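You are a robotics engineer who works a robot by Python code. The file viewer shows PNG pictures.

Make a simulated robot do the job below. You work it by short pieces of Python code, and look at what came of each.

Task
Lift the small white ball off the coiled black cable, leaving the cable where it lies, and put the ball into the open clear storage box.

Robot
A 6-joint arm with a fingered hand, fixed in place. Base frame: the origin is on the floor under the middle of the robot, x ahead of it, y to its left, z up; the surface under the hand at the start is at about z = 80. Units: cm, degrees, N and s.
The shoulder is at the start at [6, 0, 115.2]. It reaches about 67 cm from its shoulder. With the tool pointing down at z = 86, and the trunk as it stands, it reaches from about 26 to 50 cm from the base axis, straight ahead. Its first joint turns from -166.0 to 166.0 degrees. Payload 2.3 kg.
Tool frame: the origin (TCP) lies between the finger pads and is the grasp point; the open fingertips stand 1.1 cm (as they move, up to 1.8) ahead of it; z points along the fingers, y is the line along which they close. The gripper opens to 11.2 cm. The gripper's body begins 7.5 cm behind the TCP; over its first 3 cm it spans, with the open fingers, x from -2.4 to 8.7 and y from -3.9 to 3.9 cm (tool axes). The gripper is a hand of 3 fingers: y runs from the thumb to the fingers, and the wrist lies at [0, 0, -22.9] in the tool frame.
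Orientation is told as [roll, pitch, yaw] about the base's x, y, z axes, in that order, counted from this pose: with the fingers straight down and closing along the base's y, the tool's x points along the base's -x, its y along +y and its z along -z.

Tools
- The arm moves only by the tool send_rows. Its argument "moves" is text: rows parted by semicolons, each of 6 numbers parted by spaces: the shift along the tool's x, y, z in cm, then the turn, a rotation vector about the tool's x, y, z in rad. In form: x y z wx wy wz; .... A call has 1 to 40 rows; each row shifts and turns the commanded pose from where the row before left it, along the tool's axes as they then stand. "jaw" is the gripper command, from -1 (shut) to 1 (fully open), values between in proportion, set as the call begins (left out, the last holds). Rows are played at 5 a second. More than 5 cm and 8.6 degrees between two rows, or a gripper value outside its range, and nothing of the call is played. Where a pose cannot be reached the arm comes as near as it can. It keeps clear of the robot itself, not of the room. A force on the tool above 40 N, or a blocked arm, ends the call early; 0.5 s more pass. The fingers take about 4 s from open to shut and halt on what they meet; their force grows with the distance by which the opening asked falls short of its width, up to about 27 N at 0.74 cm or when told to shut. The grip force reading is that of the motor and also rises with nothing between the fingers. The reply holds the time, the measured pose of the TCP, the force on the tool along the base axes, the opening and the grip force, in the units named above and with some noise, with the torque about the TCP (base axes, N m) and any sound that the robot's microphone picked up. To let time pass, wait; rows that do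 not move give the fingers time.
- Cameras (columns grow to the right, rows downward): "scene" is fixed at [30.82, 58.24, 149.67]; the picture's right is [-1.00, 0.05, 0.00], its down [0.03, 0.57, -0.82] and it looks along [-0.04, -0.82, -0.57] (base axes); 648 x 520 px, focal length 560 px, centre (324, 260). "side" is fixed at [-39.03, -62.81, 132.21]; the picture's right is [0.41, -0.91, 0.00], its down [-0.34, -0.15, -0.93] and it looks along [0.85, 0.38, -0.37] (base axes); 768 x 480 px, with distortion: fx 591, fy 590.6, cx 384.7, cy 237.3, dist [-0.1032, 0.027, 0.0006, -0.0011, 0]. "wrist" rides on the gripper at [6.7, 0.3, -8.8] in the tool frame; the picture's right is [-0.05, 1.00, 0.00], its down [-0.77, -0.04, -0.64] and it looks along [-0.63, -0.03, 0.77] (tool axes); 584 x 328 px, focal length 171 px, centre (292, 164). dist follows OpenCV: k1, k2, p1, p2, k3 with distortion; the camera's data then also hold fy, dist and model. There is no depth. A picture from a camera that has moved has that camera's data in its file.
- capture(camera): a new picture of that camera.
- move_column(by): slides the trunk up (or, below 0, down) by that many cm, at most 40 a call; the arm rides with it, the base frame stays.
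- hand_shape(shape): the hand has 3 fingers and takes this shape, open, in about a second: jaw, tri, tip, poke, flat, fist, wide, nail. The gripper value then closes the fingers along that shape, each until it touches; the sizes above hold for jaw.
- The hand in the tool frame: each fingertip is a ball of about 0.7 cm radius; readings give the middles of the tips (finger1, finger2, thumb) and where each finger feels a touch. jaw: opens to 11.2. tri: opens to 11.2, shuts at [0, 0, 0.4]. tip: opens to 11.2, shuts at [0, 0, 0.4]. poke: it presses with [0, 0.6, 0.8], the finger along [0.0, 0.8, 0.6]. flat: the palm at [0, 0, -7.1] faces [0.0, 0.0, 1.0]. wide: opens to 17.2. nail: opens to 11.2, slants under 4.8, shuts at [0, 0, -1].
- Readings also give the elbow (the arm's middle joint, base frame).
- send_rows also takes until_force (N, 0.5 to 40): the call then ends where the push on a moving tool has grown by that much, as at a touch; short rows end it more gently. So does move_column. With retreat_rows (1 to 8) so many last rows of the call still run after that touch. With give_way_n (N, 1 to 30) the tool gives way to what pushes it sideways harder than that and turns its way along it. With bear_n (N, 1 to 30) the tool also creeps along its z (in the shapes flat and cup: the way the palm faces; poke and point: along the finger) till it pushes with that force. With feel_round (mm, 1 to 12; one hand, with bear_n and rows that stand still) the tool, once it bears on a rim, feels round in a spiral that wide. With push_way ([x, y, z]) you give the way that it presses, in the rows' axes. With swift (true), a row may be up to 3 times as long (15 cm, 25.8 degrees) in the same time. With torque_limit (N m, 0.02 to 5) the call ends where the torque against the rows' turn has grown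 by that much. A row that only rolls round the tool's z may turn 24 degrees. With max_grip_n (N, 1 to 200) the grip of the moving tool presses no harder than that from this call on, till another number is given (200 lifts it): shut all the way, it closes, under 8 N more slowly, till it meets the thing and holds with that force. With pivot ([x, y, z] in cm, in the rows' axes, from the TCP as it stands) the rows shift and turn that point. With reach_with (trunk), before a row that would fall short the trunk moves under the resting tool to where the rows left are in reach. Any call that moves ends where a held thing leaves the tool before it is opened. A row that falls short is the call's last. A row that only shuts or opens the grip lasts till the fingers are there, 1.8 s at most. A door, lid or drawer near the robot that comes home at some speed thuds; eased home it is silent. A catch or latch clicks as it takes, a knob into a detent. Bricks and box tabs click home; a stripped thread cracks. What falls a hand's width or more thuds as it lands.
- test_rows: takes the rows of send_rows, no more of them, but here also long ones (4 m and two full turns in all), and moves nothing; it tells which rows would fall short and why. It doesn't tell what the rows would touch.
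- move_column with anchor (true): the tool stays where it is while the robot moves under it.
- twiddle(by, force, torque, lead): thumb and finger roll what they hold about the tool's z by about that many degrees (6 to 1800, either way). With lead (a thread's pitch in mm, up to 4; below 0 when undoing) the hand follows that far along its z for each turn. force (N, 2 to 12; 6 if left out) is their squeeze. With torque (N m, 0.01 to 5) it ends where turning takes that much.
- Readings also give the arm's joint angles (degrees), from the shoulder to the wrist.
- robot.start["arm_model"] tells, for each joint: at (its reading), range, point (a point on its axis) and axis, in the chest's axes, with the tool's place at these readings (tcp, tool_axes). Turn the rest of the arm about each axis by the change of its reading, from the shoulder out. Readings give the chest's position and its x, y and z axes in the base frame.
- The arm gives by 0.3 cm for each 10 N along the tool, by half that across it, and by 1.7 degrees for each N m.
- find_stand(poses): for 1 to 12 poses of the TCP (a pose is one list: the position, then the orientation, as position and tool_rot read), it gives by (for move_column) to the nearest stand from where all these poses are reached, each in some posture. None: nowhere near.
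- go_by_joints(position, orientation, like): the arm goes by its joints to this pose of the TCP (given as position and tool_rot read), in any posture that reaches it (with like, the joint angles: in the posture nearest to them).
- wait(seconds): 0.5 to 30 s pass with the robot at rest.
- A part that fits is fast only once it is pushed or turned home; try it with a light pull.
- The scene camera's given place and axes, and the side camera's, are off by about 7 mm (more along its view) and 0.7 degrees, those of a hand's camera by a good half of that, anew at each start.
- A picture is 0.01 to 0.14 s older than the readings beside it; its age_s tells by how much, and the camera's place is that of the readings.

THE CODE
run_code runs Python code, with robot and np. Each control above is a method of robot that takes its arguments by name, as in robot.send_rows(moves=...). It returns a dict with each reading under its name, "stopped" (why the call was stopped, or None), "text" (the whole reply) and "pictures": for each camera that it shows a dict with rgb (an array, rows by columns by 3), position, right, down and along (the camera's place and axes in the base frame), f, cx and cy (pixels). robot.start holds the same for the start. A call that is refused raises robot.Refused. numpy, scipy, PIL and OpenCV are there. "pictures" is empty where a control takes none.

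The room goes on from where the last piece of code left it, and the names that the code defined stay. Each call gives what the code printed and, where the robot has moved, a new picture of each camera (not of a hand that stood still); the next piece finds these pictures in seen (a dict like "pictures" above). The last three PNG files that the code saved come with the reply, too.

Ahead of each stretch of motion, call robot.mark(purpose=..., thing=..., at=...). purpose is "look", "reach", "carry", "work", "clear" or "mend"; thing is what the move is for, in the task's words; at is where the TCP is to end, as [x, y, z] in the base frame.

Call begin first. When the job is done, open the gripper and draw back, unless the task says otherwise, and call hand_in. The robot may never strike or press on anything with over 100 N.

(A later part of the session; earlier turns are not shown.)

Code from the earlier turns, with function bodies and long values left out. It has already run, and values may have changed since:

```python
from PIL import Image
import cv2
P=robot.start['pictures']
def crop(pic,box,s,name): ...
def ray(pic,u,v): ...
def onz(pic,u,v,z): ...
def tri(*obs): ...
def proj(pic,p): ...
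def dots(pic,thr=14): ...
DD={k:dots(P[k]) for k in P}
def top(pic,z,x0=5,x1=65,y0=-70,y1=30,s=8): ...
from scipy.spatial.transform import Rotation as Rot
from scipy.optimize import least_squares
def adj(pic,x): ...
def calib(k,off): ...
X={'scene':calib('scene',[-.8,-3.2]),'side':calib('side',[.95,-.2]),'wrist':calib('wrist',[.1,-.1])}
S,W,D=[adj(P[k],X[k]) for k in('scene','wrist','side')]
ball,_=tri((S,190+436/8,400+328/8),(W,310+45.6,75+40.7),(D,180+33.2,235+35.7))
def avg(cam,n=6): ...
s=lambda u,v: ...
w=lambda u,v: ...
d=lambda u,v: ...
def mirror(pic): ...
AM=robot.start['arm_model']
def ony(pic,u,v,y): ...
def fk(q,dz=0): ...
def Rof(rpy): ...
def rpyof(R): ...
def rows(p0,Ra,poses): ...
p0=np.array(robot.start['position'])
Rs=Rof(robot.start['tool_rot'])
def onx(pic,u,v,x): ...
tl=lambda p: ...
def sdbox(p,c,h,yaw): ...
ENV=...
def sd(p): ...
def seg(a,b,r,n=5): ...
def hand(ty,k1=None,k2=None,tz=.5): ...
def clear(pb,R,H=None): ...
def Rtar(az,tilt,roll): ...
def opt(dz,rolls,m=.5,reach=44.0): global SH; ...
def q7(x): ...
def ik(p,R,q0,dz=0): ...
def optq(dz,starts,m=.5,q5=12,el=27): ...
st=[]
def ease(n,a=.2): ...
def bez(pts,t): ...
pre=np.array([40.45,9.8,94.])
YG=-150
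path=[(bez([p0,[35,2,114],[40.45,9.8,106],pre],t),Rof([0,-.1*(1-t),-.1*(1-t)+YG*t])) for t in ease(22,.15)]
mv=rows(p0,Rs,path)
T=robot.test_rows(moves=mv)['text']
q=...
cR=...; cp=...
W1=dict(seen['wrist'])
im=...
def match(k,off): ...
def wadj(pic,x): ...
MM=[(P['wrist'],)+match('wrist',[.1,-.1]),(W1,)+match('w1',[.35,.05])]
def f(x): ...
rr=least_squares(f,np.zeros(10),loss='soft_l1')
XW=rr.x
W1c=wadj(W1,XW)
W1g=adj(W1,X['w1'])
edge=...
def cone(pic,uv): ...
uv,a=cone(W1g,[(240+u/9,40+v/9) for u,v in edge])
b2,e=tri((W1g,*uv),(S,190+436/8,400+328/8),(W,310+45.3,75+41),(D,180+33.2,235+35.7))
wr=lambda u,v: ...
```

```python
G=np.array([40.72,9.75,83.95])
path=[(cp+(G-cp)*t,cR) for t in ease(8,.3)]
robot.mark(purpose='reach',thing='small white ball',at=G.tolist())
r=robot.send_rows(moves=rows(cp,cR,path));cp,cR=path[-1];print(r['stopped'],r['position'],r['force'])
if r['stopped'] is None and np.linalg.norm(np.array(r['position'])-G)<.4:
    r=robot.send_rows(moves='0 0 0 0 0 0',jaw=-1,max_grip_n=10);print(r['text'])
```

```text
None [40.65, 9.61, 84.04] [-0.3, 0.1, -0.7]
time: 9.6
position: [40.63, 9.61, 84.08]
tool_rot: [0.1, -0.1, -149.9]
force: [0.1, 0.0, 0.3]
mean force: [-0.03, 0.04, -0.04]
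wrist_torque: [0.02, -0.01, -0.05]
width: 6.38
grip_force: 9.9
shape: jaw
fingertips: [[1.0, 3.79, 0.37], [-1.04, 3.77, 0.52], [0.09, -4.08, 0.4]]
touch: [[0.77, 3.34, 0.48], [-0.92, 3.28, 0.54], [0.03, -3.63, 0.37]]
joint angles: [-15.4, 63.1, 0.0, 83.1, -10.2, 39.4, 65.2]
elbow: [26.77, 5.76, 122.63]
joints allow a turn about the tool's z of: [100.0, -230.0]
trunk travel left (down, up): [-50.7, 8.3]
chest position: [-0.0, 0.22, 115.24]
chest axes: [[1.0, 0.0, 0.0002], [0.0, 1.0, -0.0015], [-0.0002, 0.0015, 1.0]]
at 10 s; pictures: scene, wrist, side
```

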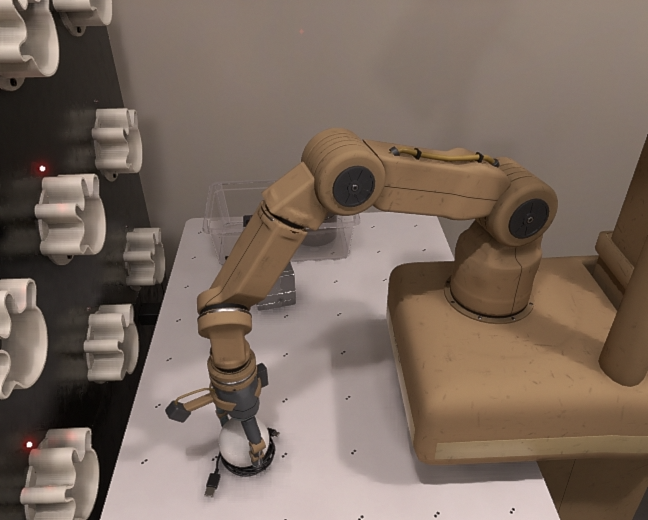

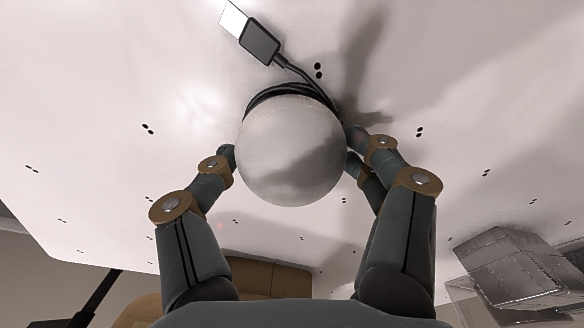

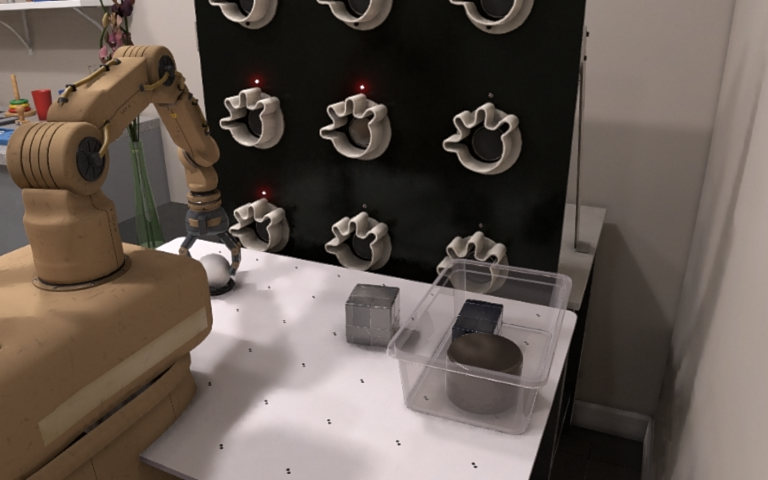

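```python
L=G+[0,0,8]
path=[(cp+(L-cp)*t,cR) for t in ease(6,.4)]
robot.mark(purpose='carry',thing='small white ball',at=L.tolist())
r=robot.send_rows(moves=rows(cp,cR,path));cp,cR=path[-1];print(r['text'])
```

```text
time: 11.2
position: [40.77, 9.73, 92.07]
tool_rot: [0.1, -0.1, -149.9]
force: [0.1, 0.3, -0.5]
wrist_torque: [0.01, -0.02, -0.01]
width: 6.24
grip_force: 10.7
shape: jaw
fingertips: [[1.02, 3.68, 0.36], [-1.02, 3.75, 0.49], [-0.03, -4.09, 0.36]]
touch: [[0.84, 3.3, 0.38], [-0.89, 3.33, 0.51], [-0.06, -3.56, 0.38]]
joint angles: [-15.3, 48.8, 0.0, 87.2, -13.6, 51.4, 61.7]
elbow: [24.66, 5.16, 128.21]
joints allow a turn about the tool's z of: [110.0, -230.0]
trunk travel left (down, up): [-50.7, 8.3]
chest position: [-0.0, 0.22, 115.24]
chest axes: [[1.0, 0.0, 0.0002], [0.0, 1.0, -0.0015], [-0.0002, 0.0015, 1.0]]
at 11 s; pictures: scene, wrist, side
```

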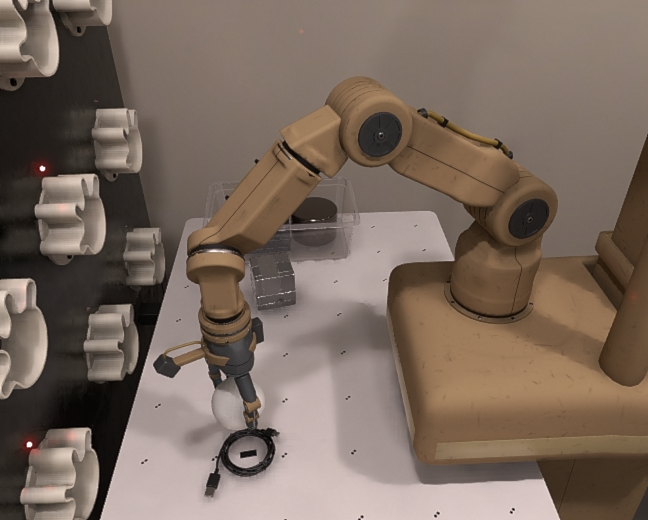

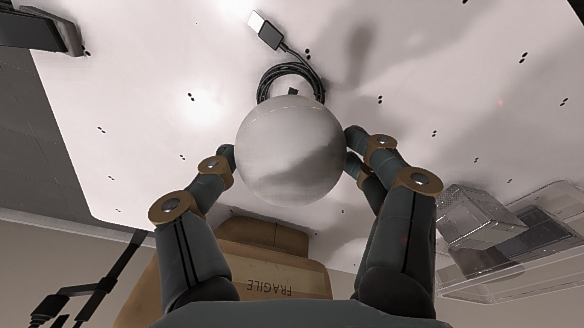

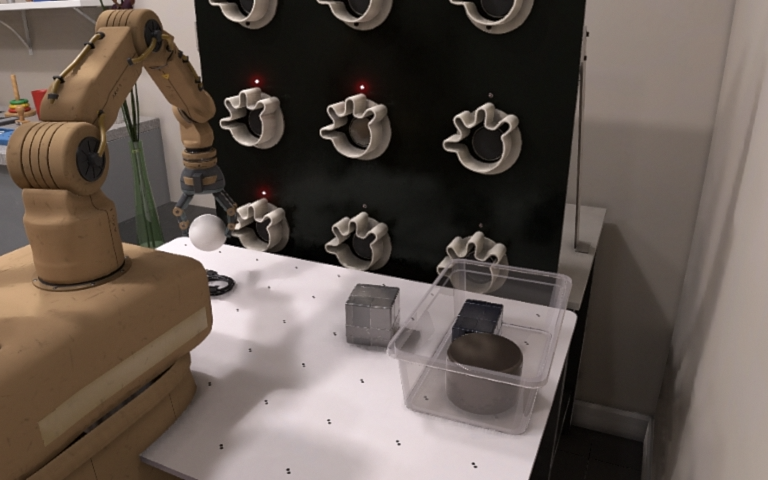

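```python
W2=wadj(seen['wrist'],XW);pm=np.array(r['position']);Rm=Rof(r['tool_rot'])
def toolx(pic,u,v,x):
    o,d=ray(pic,u,v);o=Rm.T@(o-pm);d=Rm.T@d;return (o+d*(x-o[0])/d[0]).round(2)
for n,u,v,x in (('fk1',421,179,1.9),('fk2',383,139,1.85),('tk1',171,204,.9),('tk2',212,164,.85)): print(n,toolx(W2,u,v,x))
S2=adj(seen['scene'],X['scene']);D2=adj(seen['side'],X['side'])
crop(W2,(130,70,460,260),4,'a.png');crop(D2,(160,130,260,310),6,'b.png');crop(S2,(140,280,300,510),5,'c.png')
```

```text
fk1 [ 1.9   4.84 -4.29]
fk2 [ 1.85  4.67 -1.44]
tk1 [ 0.9  -4.86 -4.23]
tk2 [ 0.85 -4.11 -1.6 ]
at 11 s; pictures: a.png, b.png, c.png
```

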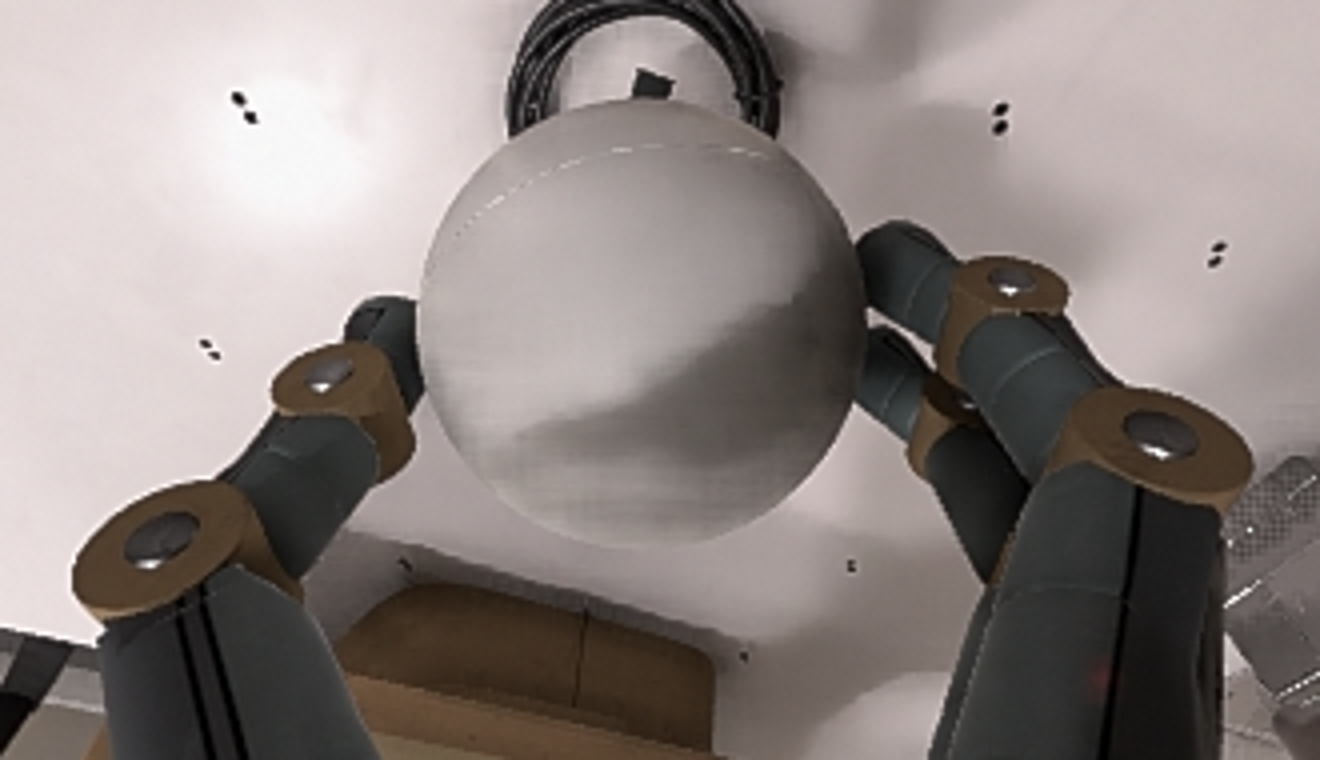

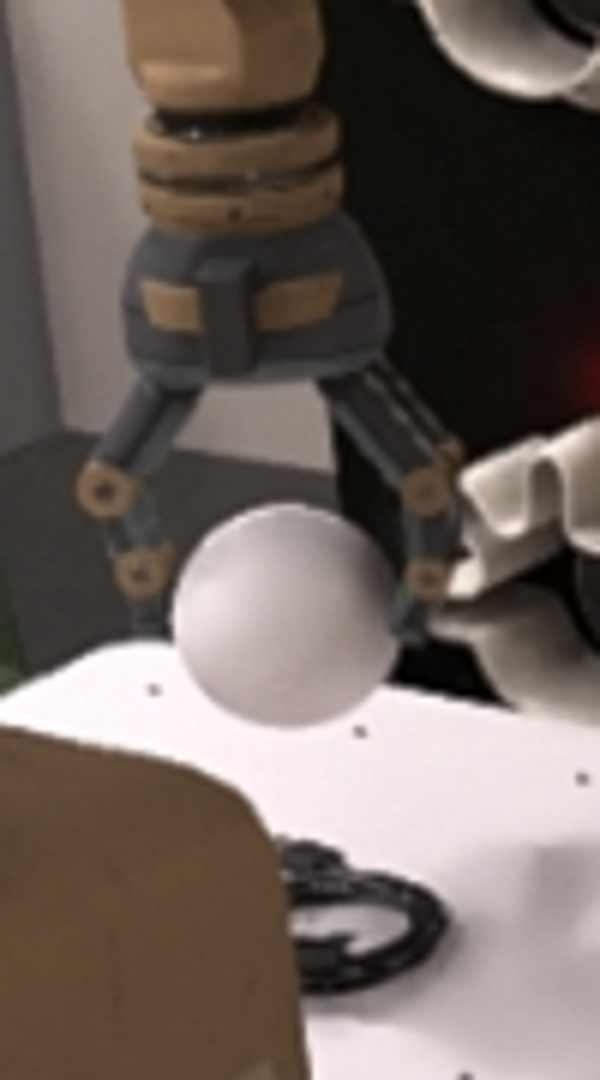

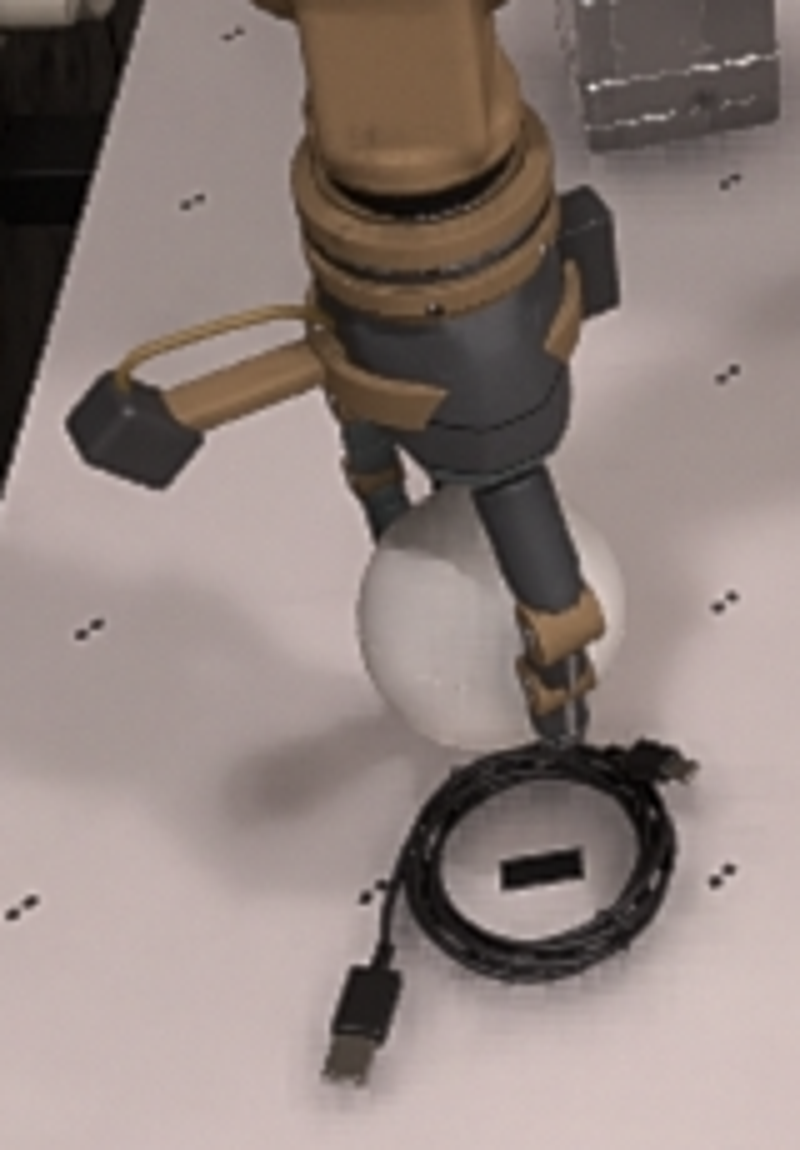

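```python
OFF=np.array([.22,-.04,0])
uv,a=cone(W2,[(130+u/4,70+v/4) for u,v in[(640,98),(510,140),(418,320),(480,478),(640,549),(800,482),(868,320),(775,140)]])
print('ball in tool',(Rm.T@(W2['position']+ray(W2,*uv)[1]*3.5/np.sin(a)-pm)).round(2))
bt,e=tri((S2,140+492/5,280+614/5),(D2,160+286/6,130+615/6));print((Rm.T@(bt+OFF-pm)).round(2),e)
ENV['blk']=np.array([39,-43.3,83.5])+OFF;ENV['cyl']=np.array([28.7,-47.2])+OFF[:2];ENV['box']=np.array([35.4,-45.8])+OFF[:2]
def hand2(o):
    L=[]
    for x,ys in((1,(2.7,4.95,4.65+.65*o,3.75+o)),(-1,(2.7,4.95,4.65+.65*o,3.75+o)),(0,(-2.6,-4.95,-4.15-.55*o,-4.08-.7*o))):
        K=[[x,y,z] for y,z in zip(ys,(-7.3,-4.2,-1.45,.42))]
        L+=seg(K[0],K[1],.88)+seg(K[1],K[2],.78)+seg(K[2],K[3],.7,4)+[np.r_[K[1],1.05],np.r_[K[2],.92]]
    for z in(-8.1,-9.5,-11):
        for x in(-1.4,1.4): L+=seg([x,-2.9,z],[x,2.9,z],1.)
    for z in(-9.3,-10.6,-12): L+=seg([-3.95,-.5,z],[-3.95,.5,z],.45,2)
    L+=seg([0,0,-13],[0,0,-23],3.3)+seg([3,0,-9.8],[7.8,0,-9.8],1.7)
    return np.array(L)
HH=np.vstack([hand2(0),hand2(.75)]);BR=3.5;BO=np.array([0,-.1,.55])
O=optq(0,st[:3],m=.5,q5=10,el=26)
```

```text
ball in tool [-0.06  0.05  0.5 ]
[ 0.01 -0.05  0.54] [0.0, 0.0]
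0 [-2.4070e+03 -1.0050e+03  7.9100e+02 -5.0659e+04  1.4000e+01  4.9489e+04] [ -9.82 -48.5   83.75] [  16.  -35. -121.] tilt 38 [38.1 27.5 23.2 39.2  1.9]
0 [58. 95. 26. 22. 10. 61.] [ 39.45 -50.14  87.  ] [ -2.  51. 125.] tilt 51 [ 0.5  0.5  0.6 10.2  5.3]
0 [ 55.  95.  26. -31.  10. 115.] [ 38.96 -50.56  87.11] [  5.  51. 126.] tilt 51 [0.5 0.5 0.5 9.9 5.7]
at 11 s; pictures: none, as the robot has not moved
```

```python
BO=np.array([0,-.05,.53])
PB,RB,QB=O[1];TB=PB-RB@BO
HOV=TB+[-.2,.3,5.5]
def carry_pose(t):
    p=bez([cp,[40.7,6,101],[40.5,-22,101],[38.6,-48,104],HOV],t)
    s=np.clip((9.75-p[1])/(9.75-HOV[1]),0,1)
    az=np.degrees(np.arctan2(p[1],p[0]-6));az0=np.degrees(np.arctan2(cp[1],cp[0]-6));az1=np.degrees(np.arctan2(HOV[1],HOV[0]-6))
    Z=lambda a:Rot.from_euler('z',a,degrees=True).as_matrix()
    A=Z(-az0)@cR;B=Z(-az1)@RB
    return p,Z(az)@A@Rot.from_rotvec(Rot.from_matrix(A.T@B).as_rotvec()*s**1.3).as_matrix()
path=[carry_pose(t) for t in ease(26,.15)]
q=r['joint angles'];pp=cp;PR=cR
for p,R in path+[(HOV+(TB-HOV)*t,RB) for t in(.33,.66,1)]:
    q,e=ik(p,R,q);h,b,rc=clear(p+R@BO,R)
    print(p.round(1),q.round(0),round(e,2),'clr %.1f %.1f'%(h.min(),b.min()),'step %.1f %.1f'%(np.linalg.norm(p-pp),np.degrees(Rot.from_matrix(PR.T@R).magnitude())),'maxx %.0f'%((p+HH[:,:3]@R.T)[:,0]+HH[:,3]).max());pp=p;PR=R
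print(robot.test_rows(moves=rows(cp,cR,path+[(HOV+(TB-HOV)*t,RB) for t in(.2,.4,.6,.8,1)]))['text'])
```

```text
[40.7  9.7 92.2] [-16.  49.   0.  87. -14.  52.  62.] 0.0 clr 10.8 7.9 step 0.2 0.1 maxx 49
[40.7  9.3 92.8] [-15.  47.   0.  88. -14.  52.  62.] 0.0 clr 11.4 8.5 step 0.7 0.5 maxx 49
[40.7  8.6 93.7] [-14.  45.   0.  89. -14.  53.  62.] 0.0 clr 12.3 9.4 step 1.2 1.2 maxx 49
[40.7  7.2 94.9] [-12.  42.   0.  91. -14.  54.  61.] 0.0 clr 13.5 10.6 step 1.8 2.4 maxx 49
[40.7  5.2 96. ] [ -8.  39.   0.  94. -14.  53.  62.] 0.0 clr 14.6 11.7 step 2.3 3.6 maxx 49
[40.6  2.8 97. ] [ -4.  36.   0.  96. -13.  52.  62.] 0.0 clr 15.6 12.7 step 2.6 4.5 maxx 49
[40.6 -0.  97.9] [  1.  33.   0.  99. -12.  50.  62.] 0.0 clr 16.5 13.6 step 2.9 5.3 maxx 49
[40.5 -3.1 98.6] [  6.  31.   0. 102. -11.  47.  63.] 0.0 clr 17.0 14.3 step 3.2 6.0 maxx 49
[40.4 -6.5 99.2] [ 12.  29.   0. 103.  -9.  45.  63.] 0.0 clr 14.9 15.0 step 3.4 6.5 maxx 48
[ 40.4 -10.   99.7] [ 18.  28.   0. 104.  -7.  42.  64.] 0.0 clr 13.2 13.2 step 3.6 6.8 maxx 48
[ 40.2 -13.7 100.2] [ 23.  27.   0. 104.  -5.  38.  64.] 0.0 clr 12.1 11.2 step 3.7 6.9 maxx 47
[ 40.1 -17.4 100.5] [ 29.  28.   0. 104.  -3.  35.  65.] 0.0 clr 11.6 9.7 step 3.8 6.9 maxx 46
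[ 40.  -21.2 100.7] [ 34.  29.   0. 102.  -1.  31.  65.] 0.0 clr 11.8 9.2 step 3.8 6.7 maxx 45
[ 39.9 -25.  100.8] [ 38.  31.   0. 100.   2.  27.  65.] 0.0 clr 10.7 9.3 step 3.8 6.3 maxx 44
[ 39.7 -28.7 100.8] [42. 34.  0. 97.  5. 24. 65.] 0.0 clr 9.0 8.0 step 3.7 6.0 maxx 43
[ 39.6 -32.2 100.6] [46. 38.  0. 93.  9. 20. 64.] 0.0 clr 8.3 6.3 step 3.6 5.5 maxx 43
[ 39.4 -35.6 100.4] [49. 42.  0. 89. 13. 17. 63.] 0.0 clr 8.0 5.6 step 3.4 5.1 maxx 43
[ 39.3 -38.7  99.9] [51. 46.  0. 84. 18. 14. 60.] 0.0 clr 8.1 5.5 step 3.2 4.6 maxx 43
[ 39.2 -41.5  99.3] [53. 51.  0. 79. 23. 11. 57.] 0.0 clr 7.8 6.1 step 2.9 4.1 maxx 43
[ 39.1 -44.   98.6] [55. 56.  0. 73. 30.  9. 53.] 0.0 clr 8.1 7.1 step 2.6 3.5 maxx 43
[ 39.  -46.1  97.5] [56. 61.  0. 67. 36.  7. 48.] 0.0 clr 7.7 6.7 step 2.3 3.0 maxx 43
[ 38.9 -47.8  96.3] [57. 66.  0. 61. 42.  6. 43.] 0.0 clr 5.7 4.9 step 2.1 2.3 maxx 43
[ 38.9 -48.8  94.9] [57. 71.  0. 55. 46.  6. 39.] 0.0 clr 4.0 3.3 step 1.7 1.5 maxx 44
[ 38.9 -49.3  93.8] [58. 75.  0. 52. 49.  5. 37.] 0.0 clr 3.0 2.3 step 1.2 0.7 maxx 44
[ 39.  -49.5  93.1] [58. 77.  0. 50. 50.  5. 36.] 0.0 clr 2.5 1.8 step 0.8 0.2 maxx 44
[ 39.  -49.5  92.8] [58. 77.  0. 49. 50.  5. 36.] 0.0 clr 2.4 1.7 step 0.3 0.1 maxx 44
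[ 39.  -49.6  91. ] [58. 82.  0. 44. 49.  5. 37.] 0.0 clr 1.2 1.3 step 1.8 0.0 maxx 44
[ 39.1 -49.7  89.2] [58. 87.  0. 38. 40.  6. 46.] 0.0 clr 0.9 0.8 step 1.8 0.0 maxx 44
[ 39.2 -49.8  87.3] [58. 95.  0. 26. 21. 10. 62.] 0.0 clr 0.5 0.5 step 1.9 0.0 maxx 44
every row is in reach
fingertips at the last pose, as now bent (base frame): [[36.8, -52.9, 87.7], [36.1, -51.9, 86.0], [42.7, -47.7, 87.1]]
at 11 s; pictures: scene, wrist, side
```

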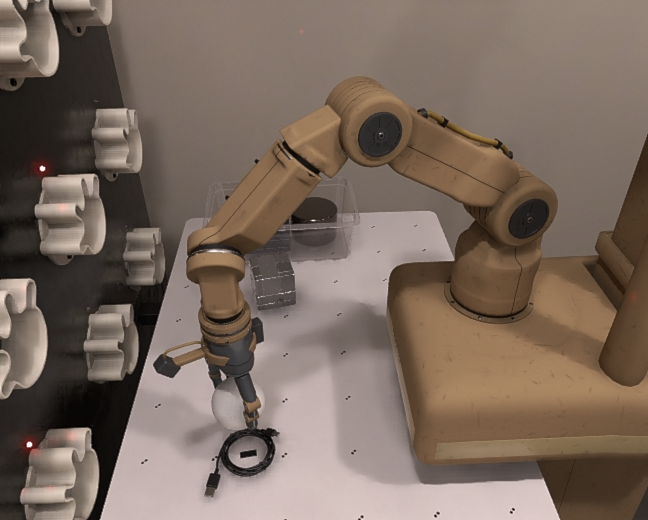

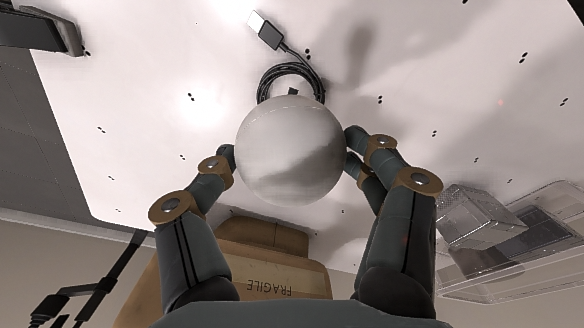

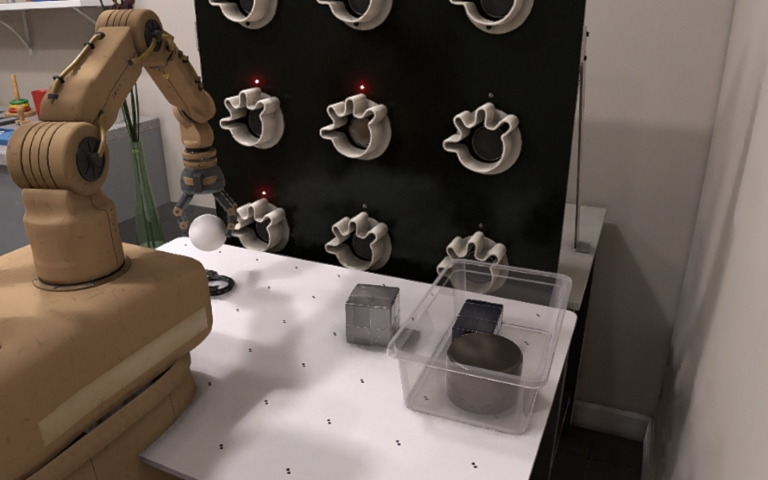

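```python
RF=RB.copy();ax=np.cross(RF[:,2],[0,0,-1]);ax/=np.linalg.norm(ax)
RH=Rot.from_rotvec(ax*np.radians(5)).as_matrix()@RF;RB=RH
path=[carry_pose(t) for t in ease(26,.15)]
q=r['joint angles'];Q=[];cl=[]
for p,R in path:
    q,e=ik(p,R,q);Q.append(q);h,b,_=clear(p+R@BO,R);cl.append(min(h.min(),b.min()))
print(np.array(Q)[-8:].round(0),min(cl))
mv=rows(cp,cR,path);T=robot.test_rows(moves=mv)['text'];print(T)
if T.startswith('every row') and min(cl)>1.2 and np.array(Q)[:,5].min()>9:
    robot.mark(purpose='carry',thing='small white ball',at=TB.round(2).tolist())
    r=robot.send_rows(moves=mv);cp,cR=path[-1];print(r['text']);print(cp,rpyof(cR))
```

```text
[[53. 52.  0. 72.  7. 21. 69.]
 [55. 58.  0. 65.  8. 20. 70.]
 [56. 63.  0. 59.  8. 19. 70.]
 [57. 68.  0. 52.  8. 18. 71.]
 [57. 74.  0. 46.  7. 18. 72.]
 [58. 77.  0. 41.  7. 19. 72.]
 [58. 80.  0. 39.  7. 19. 72.]
 [58. 80.  0. 38.  7. 19. 73.]] 1.7070525645912804
every row is in reach
fingertips at the last pose, as now bent (base frame): [[36.6, -52.6, 93.1], [35.8, -51.5, 91.6], [42.5, -47.4, 92.6]]
time: 17.3
position: [39.04, -49.78, 92.67]
tool_rot: [-1.5, 45.6, 124.9]
force: [-0.3, -0.1, 0.0]
wrist_torque: [0.04, 0.0, 0.03]
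width: 6.26
grip_force: 10.2
shape: jaw
fingertips: [[1.02, 3.68, 0.36], [-1.02, 3.75, 0.49], [-0.03, -4.09, 0.36]]
touch: [[0.85, 3.34, 0.39], [-0.84, 3.27, 0.45], [-0.01, -3.55, 0.43]]
joint angles: [57.6, 82.3, 0.0, 33.6, 5.0, 21.8, 72.7]
elbow: [18.19, -19.52, 115.2]
joints allow a turn about the tool's z of: [100.0, -240.0]
trunk travel left (down, up): [-50.7, 8.3]
chest position: [-0.11, -0.01, 115.19]
chest axes: [[1.0, 0.0, 0.0004], [0.0, 1.0, 0.0002], [-0.0004, -0.0002, 1.0]]
[ 38.96454407 -49.53941826  92.83092086] [ -1.53207702  46.00559017 124.73530268]
at 17 s; pictures: scene, wrist, side
```

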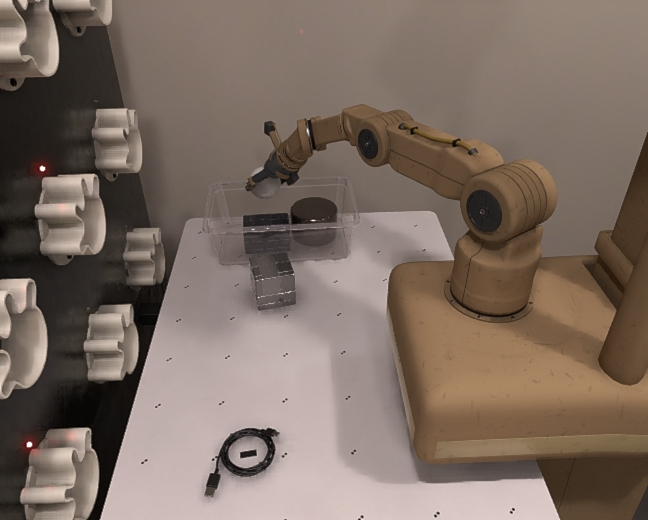

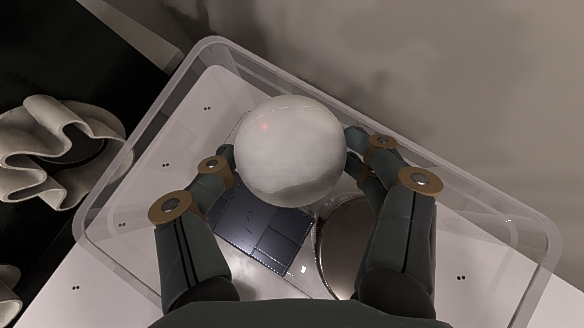

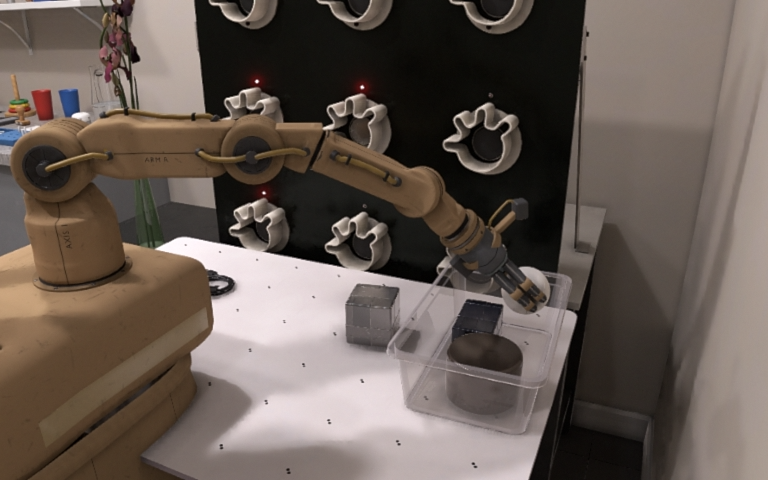

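```python
W3=wadj(seen['wrist'],XW);S3=adj(seen['scene'],X['scene']+np.r_[OFF,0,0,0]);D3=adj(seen['side'],X['side']+np.r_[OFF,0,0,0])
pm=np.array(r['position']);Rm=Rof(r['tool_rot'])
def rect(c,h,yaw,z):
    Z=Rot.from_euler('z',yaw,degrees=True).as_matrix()
    return np.array([np.r_[c[:2],z]+Z@[a*h[0],b*h[1],0] for a,b in((1,1),(1,-1),(-1,-1),(-1,1),(1,1))])
def overlay(pic,box,s,name,pb):
    im=np.array(Image.fromarray(np.asarray(pic['rgb']).astype(np.uint8)).crop(box).resize(((box[2]-box[0])*s,(box[3]-box[1])*s),Image.BICUBIC))
    im=(255*(im/255)**.75).astype(np.uint8)
    th=np.linspace(0,2*np.pi,40)
    n=pb-pic['position'];dd=np.linalg.norm(n);n/=dd;u=np.cross(n,[1,0,0]);u/=np.linalg.norm(u);v=np.cross(n,u);rad=3.5/np.sqrt(1-(3.5/dd)**2)
    Ls=[rect(ENV['blk'],ENV['blkh'],ENV['blkyaw'],86.9),np.c_[ENV['cyl'][0]+4.95*np.cos(th),ENV['cyl'][1]+4.95*np.sin(th),np.full(40,87.1)],rect(ENV['box'],[13.7+1.18,ENV['hw']+1.18],ENV['boxyaw'],90.7),rect(ENV['box'],[13.7,ENV['hw']],ENV['boxyaw'],80.3),pb+rad*(np.outer(np.cos(th),u)+np.outer(np.sin(th),v))]
    for l in Ls: cv2.polylines(im,[((proj(pic,l).T-box[:2])*s).round().astype(np.int32)],False,(0,255,0),1)
    for x in range(15,60,10):
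        for y in(-30,-40,-50): cv2.circle(im,tuple(int(a) for a in(proj(pic,np.array([x,y,80])+OFF)-box[:2])*s),2,(255,0,0),-1)
    Image.fromarray(im).save(name)
overlay(W3,(60,20,584,328),3,'a.png',pm+Rm@BO);overlay(D3,(380,190,600,450),4,'b.png',pm+Rm@BO);overlay(S3,(190,110,380,280),6,'c.png',pm+Rm@BO)
```

```text
at 17 s; pictures: a.png, b.png, c.png
```

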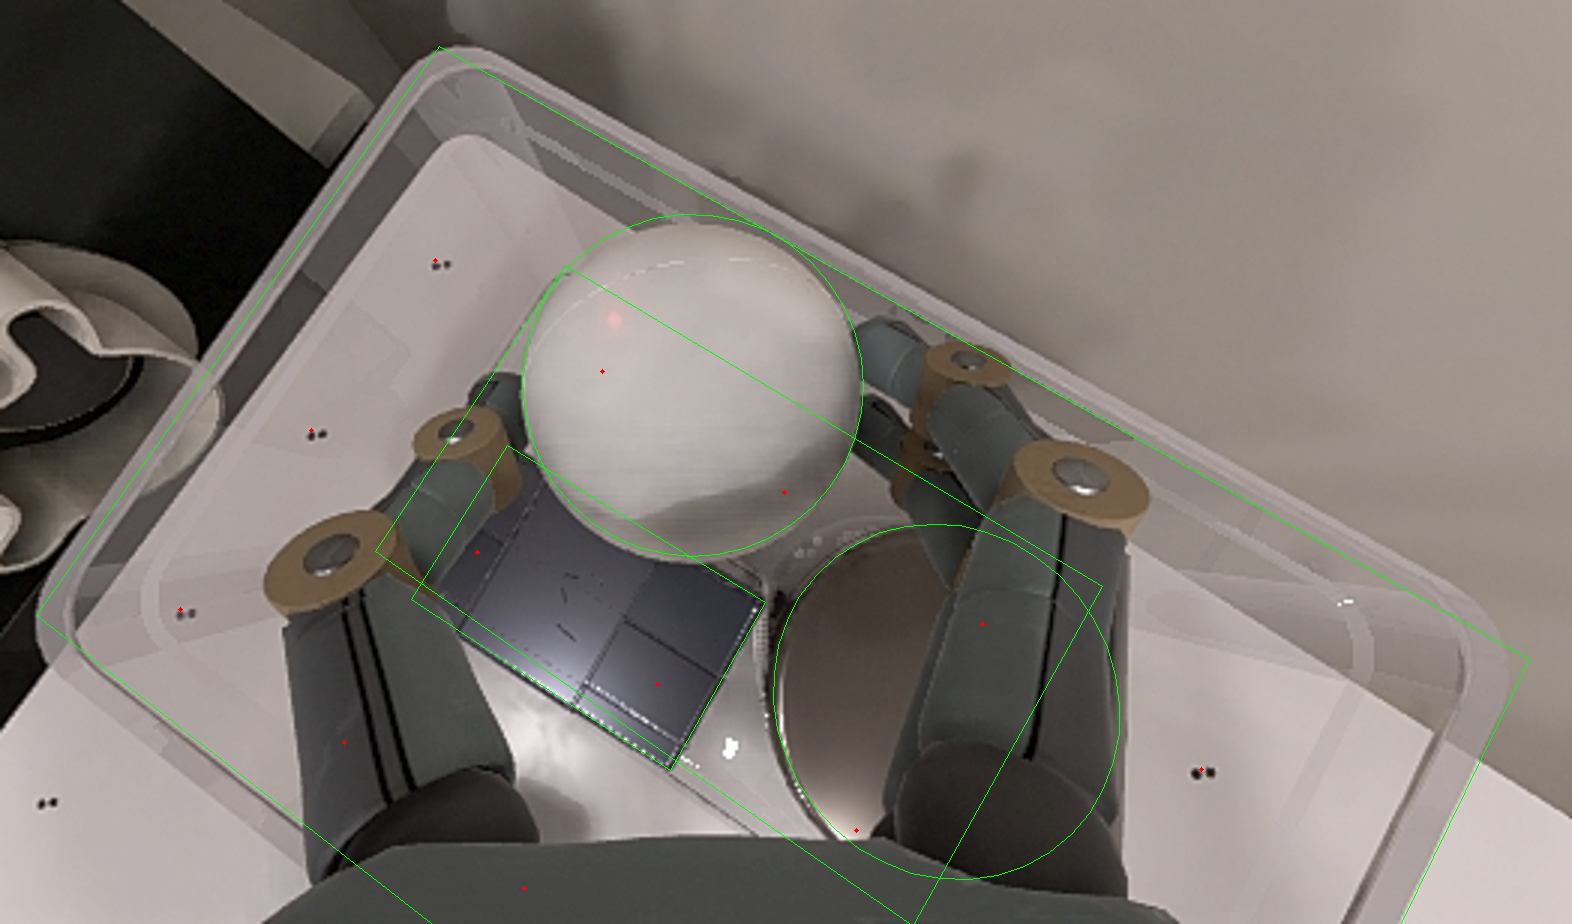

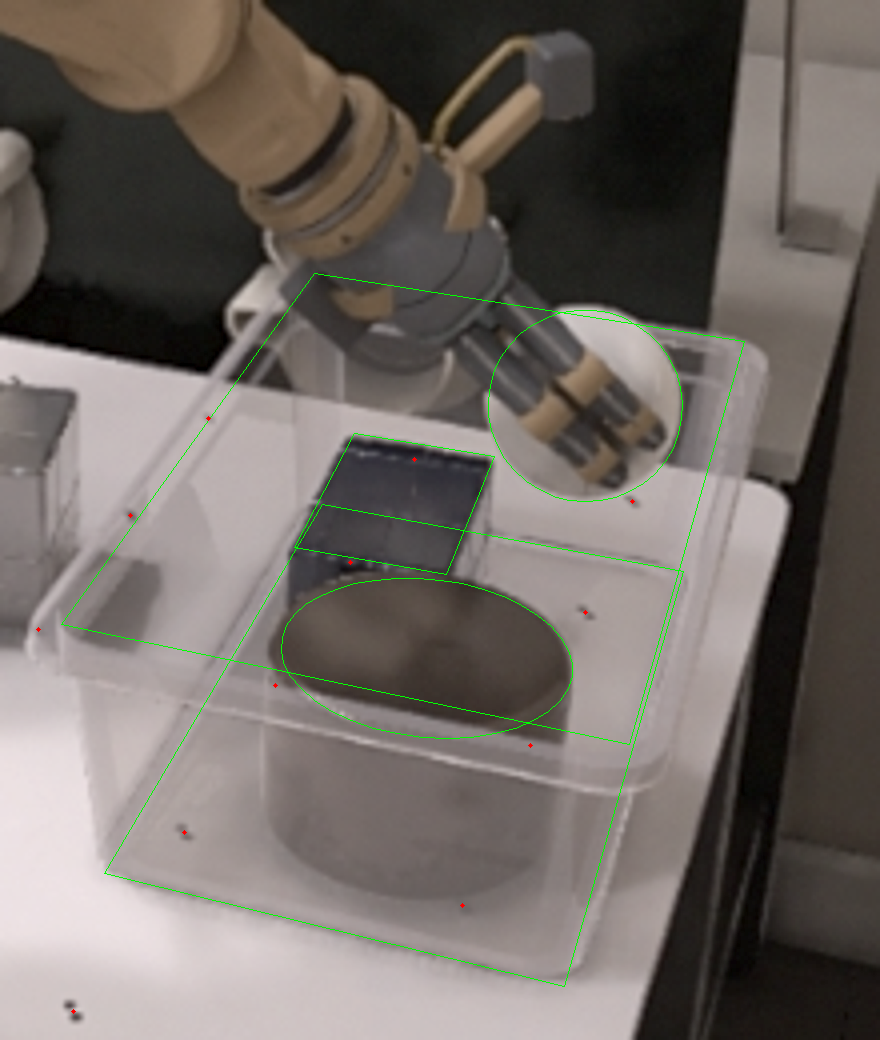

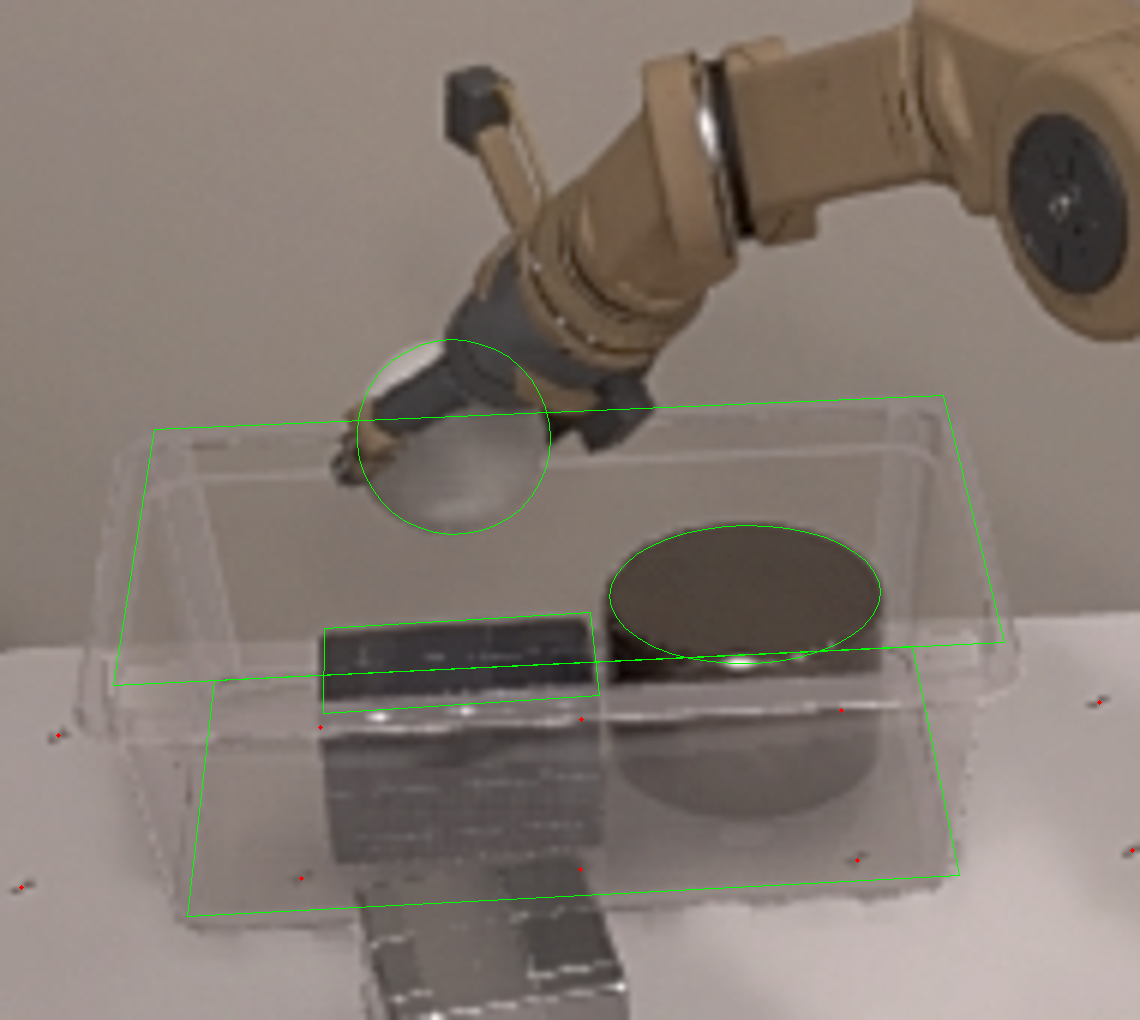

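```python
TC=TB+[-.05,.18,.05]
rv=Rot.from_matrix(cR.T@RF).as_rotvec()
path=[(cp+(TC-cp)*t,cR@Rot.from_rotvec(rv*t).as_matrix()) for t in ease(12,.25)]
mv=rows(cp,cR,path);T=robot.test_rows(moves=mv)['text'];print(T)
if T.startswith('every row'):
    robot.mark(purpose='carry',thing='small white ball',at=TB.round(2).tolist())
    r=robot.send_rows(moves=mv,until_force=3);cp,cR=path[-1];print(r['text']);print(TB,rpyof(cR))
    pm=np.array(r['position']);Rm=Rof(r['tool_rot']);print(pm+Rm@BO,clear(pm+Rm@BO,Rm))
```

```text
every row is in reach
fingertips at the last pose, as now bent (base frame): [[36.7, -52.7, 87.7], [36.0, -51.7, 86.1], [42.6, -47.6, 87.2]]
time: 20.4
position: [39.19, -49.79, 87.2]
tool_rot: [-1.5, 50.9, 125.0]
force: [0.1, -0.8, -0.4]
wrist_torque: [0.02, -0.03, 0.02]
width: 6.26
grip_force: 9.6
shape: jaw
fingertips: [[1.02, 3.68, 0.36], [-1.02, 3.75, 0.49], [-0.03, -4.09, 0.36]]
touch: [[0.8, 3.27, 0.39], [-0.86, 3.28, 0.55], [-0.04, -3.62, 0.31]]
joint angles: [57.6, 95.3, 0.0, 25.9, 21.1, 10.1, 62.5]
elbow: [18.03, -19.06, 110.0]
joints allow a turn about the tool's z of: [110.0, -240.0]
trunk travel left (down, up): [-50.7, 8.3]
chest position: [-0.11, -0.01, 115.19]
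chest axes: [[1.0, 0.0, 0.0005], [0.0, 1.0, 0.0002], [-0.0005, -0.0002, 1.0]]
[ 39.16454407 -49.83941826  87.33092086] [ -1.82689389  51.00178475 124.51427505]
[ 39.47755949 -50.08934684  86.86668182] (array([ 0.32683352,  0.41528051,  0.59539945, 10.12195147,  5.13486927]), array([ 0.40248158,  2.48530246,  0.73042631, 16.67846503,  3.11668182]), np.float64(44.242661746721886))
at 20 s; pictures: scene, wrist, side
```

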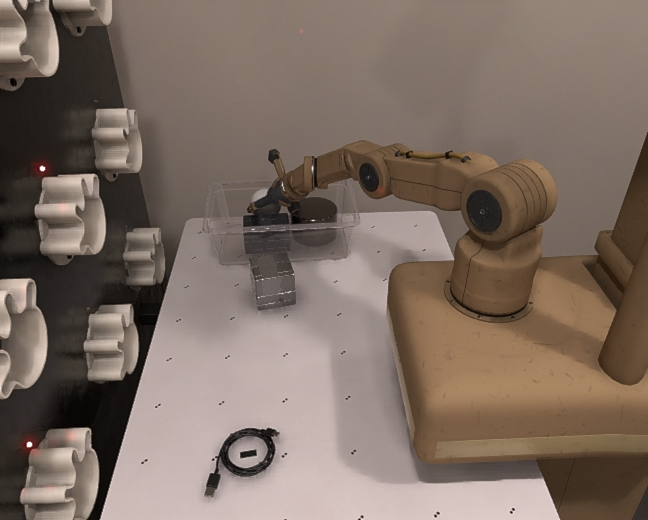

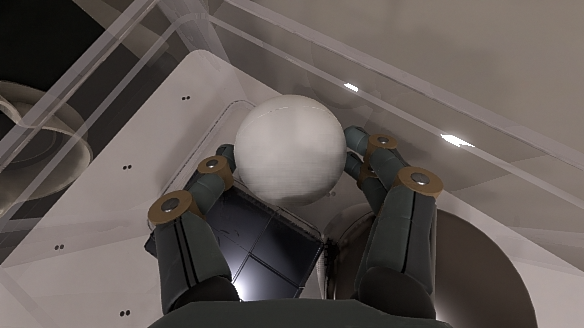

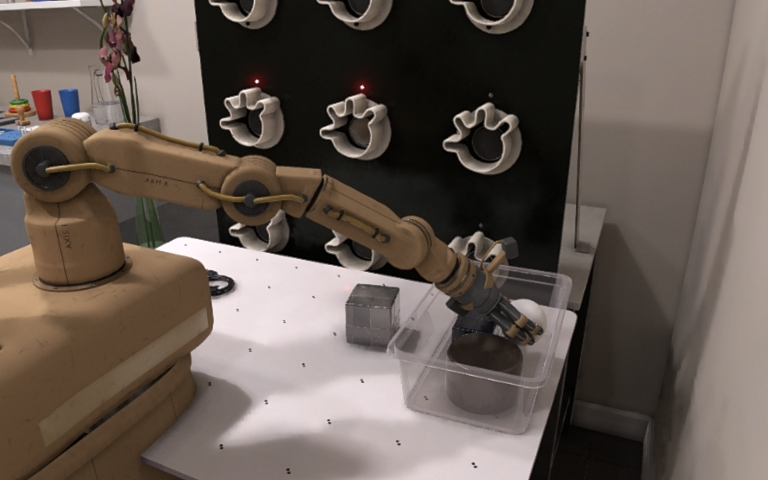

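```python
robot.mark(purpose='clear',thing='small white ball',at=pm.tolist())
r=robot.send_rows(moves='0 0 0 0 0 0; 0 0 0 0 0 0; 0 0 0 0 0 0',jaw=.38);print(r['text'])
```

```text
time: 22.1
position: [39.18, -49.79, 87.22]
tool_rot: [-1.5, 50.9, 125.0]
force: [0.4, 0.2, 0.6]
mean force: [-0.03, 0.01, -0.05]
wrist_torque: [-0.01, 0.02, 0.02]
width: 7.76
grip_force: 0.1
shape: jaw
fingertips: [[1.0, 4.53, 0.46], [-1.0, 4.59, 0.55], [0.04, -4.6, 0.47]]
joint angles: [57.6, 95.3, 0.0, 25.9, 21.0, 10.1, 62.5]
elbow: [18.1, -19.1, 109.99]
joints allow a turn about the tool's z of: [110.0, -240.0]
trunk travel left (down, up): [-50.7, 8.3]
chest position: [-0.12, -0.01, 115.19]
chest axes: [[1.0, 0.0, 0.0005], [0.0, 1.0, 0.0001], [-0.0005, -0.0001, 1.0]]
at 22 s; pictures: scene, wrist, side
```

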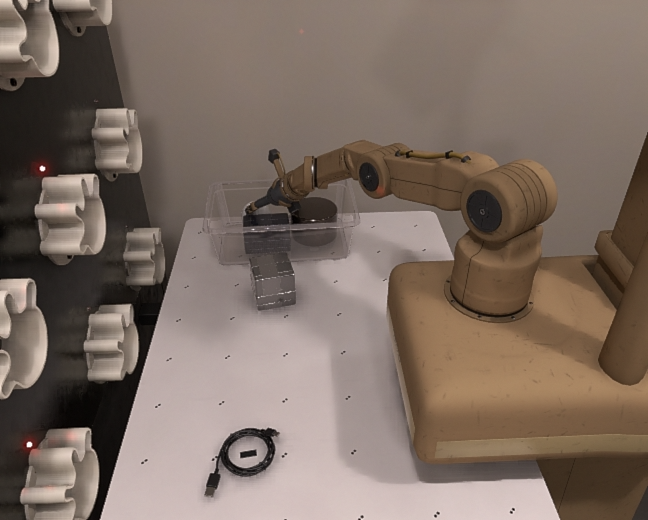

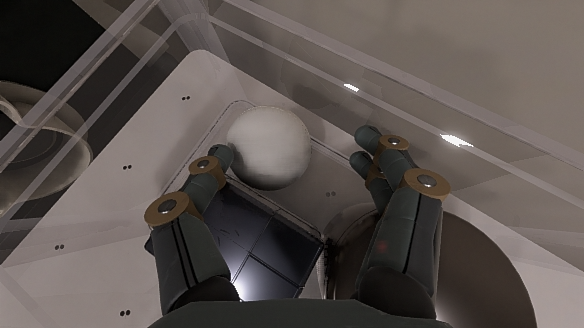

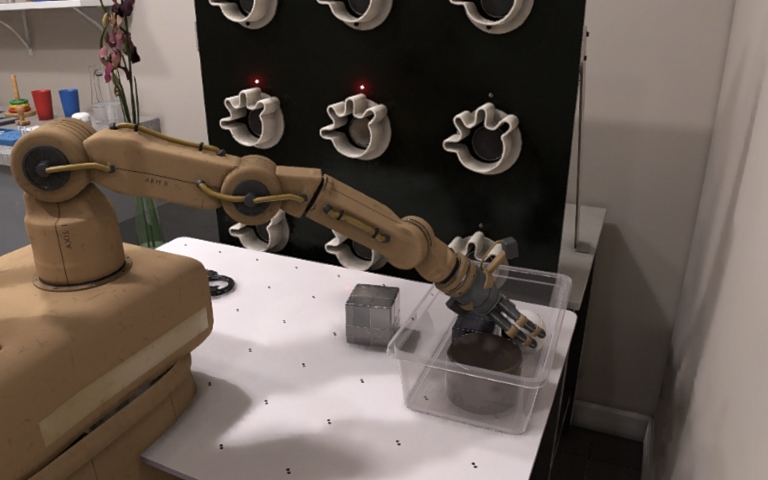

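```python
END=np.array([34.5,-42.5,103.]);c0=cp.copy();Rc=cR.copy()
def back(t): return bez([c0,c0+[-.4,.8,9],END],t),Rot.from_rotvec(ax*np.radians(16*t)).as_matrix()@Rc
pa=[back(.45*t) for t in ease(6,.3)];pb_=[back(.45+.55*t) for t in ease(6,.3)]
q=r['joint angles']
for p,R in pa+pb_:
    q,e=ik(p,R,q);print(q.round(0),round(e,2),clear(p+R@BO,R,hand2(.8))[0].min().round(2))
T=robot.test_rows(moves=rows(cp,cR,pa+pb_))['text'];print(T)
if T.startswith('every row'):
    robot.mark(purpose='clear',thing='open clear storage box',at=END.tolist())
    r=robot.send_rows(moves=rows(cp,cR,pa));cp,cR=pa[-1];print(r['stopped'],r['force'])
    if r['stopped'] is None:
        r=robot.send_rows(moves=rows(cp,cR,pb_),jaw=1);cp,cR=pb_[-1];print(r['text'])
```

```text
[58. 91.  0. 33. 30.  8. 55.] 0.0 0.72
[58. 86.  0. 39. 26.  8. 59.] 0.0 1.22
[58. 80.  0. 45. 19. 10. 65.] 0.0 1.84
[57. 75.  0. 49. 14. 13. 69.] 0.0 3.2
[57. 70.  0. 53. 10. 15. 71.] 0.0 4.58
[57. 69.  0. 54.  9. 15. 72.] 0.0 5.03
[57. 67.  0. 56.  8. 16. 73.] 0.0 5.57
[57. 62.  0. 60.  5. 19. 74.] 0.0 7.32
[57. 57.  0. 65.  2. 23. 75.] 0.0 9.56
[57. 51.  0. 69. -0. 26. 76.] 0.0 10.47
[57. 46.  0. 73. -2. 29. 76.] 0.0 11.34
[57. 45.  0. 75. -2. 30. 76.] 0.0 11.67
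every row is in reach
fingertips at the last pose, as now bent (base frame): [[31.5, -46.2, 103.0], [30.6, -44.9, 101.9], [38.4, -40.2, 102.7]]
None [-0.2, 0.1, 0.7]
time: 25.3
position: [34.56, -42.64, 102.92]
tool_rot: [-1.1, 34.9, 125.1]
force: [0.0, 0.4, -0.6]
wrist_torque: [0.01, 0.02, 0.01]
width: 11.18
grip_force: 0.1
shape: jaw
fingertips: [[0.96, 6.21, 0.46], [-1.03, 6.27, 0.37], [0.06, -6.39, 0.26]]
joint angles: [57.2, 45.0, 0.0, 73.6, -2.7, 30.8, 75.6]
elbow: [16.1, -15.62, 129.02]
joints allow a turn about the tool's z of: [90.0, -250.0]
trunk travel left (down, up): [-50.7, 8.3]
chest position: [-0.13, 0.01, 115.19]
chest axes: [[1.0, 0.0, 0.0006], [0.0, 1.0, 0.0], [-0.0006, 0.0, 1.0]]
at 25 s; pictures: scene, wrist, side
```

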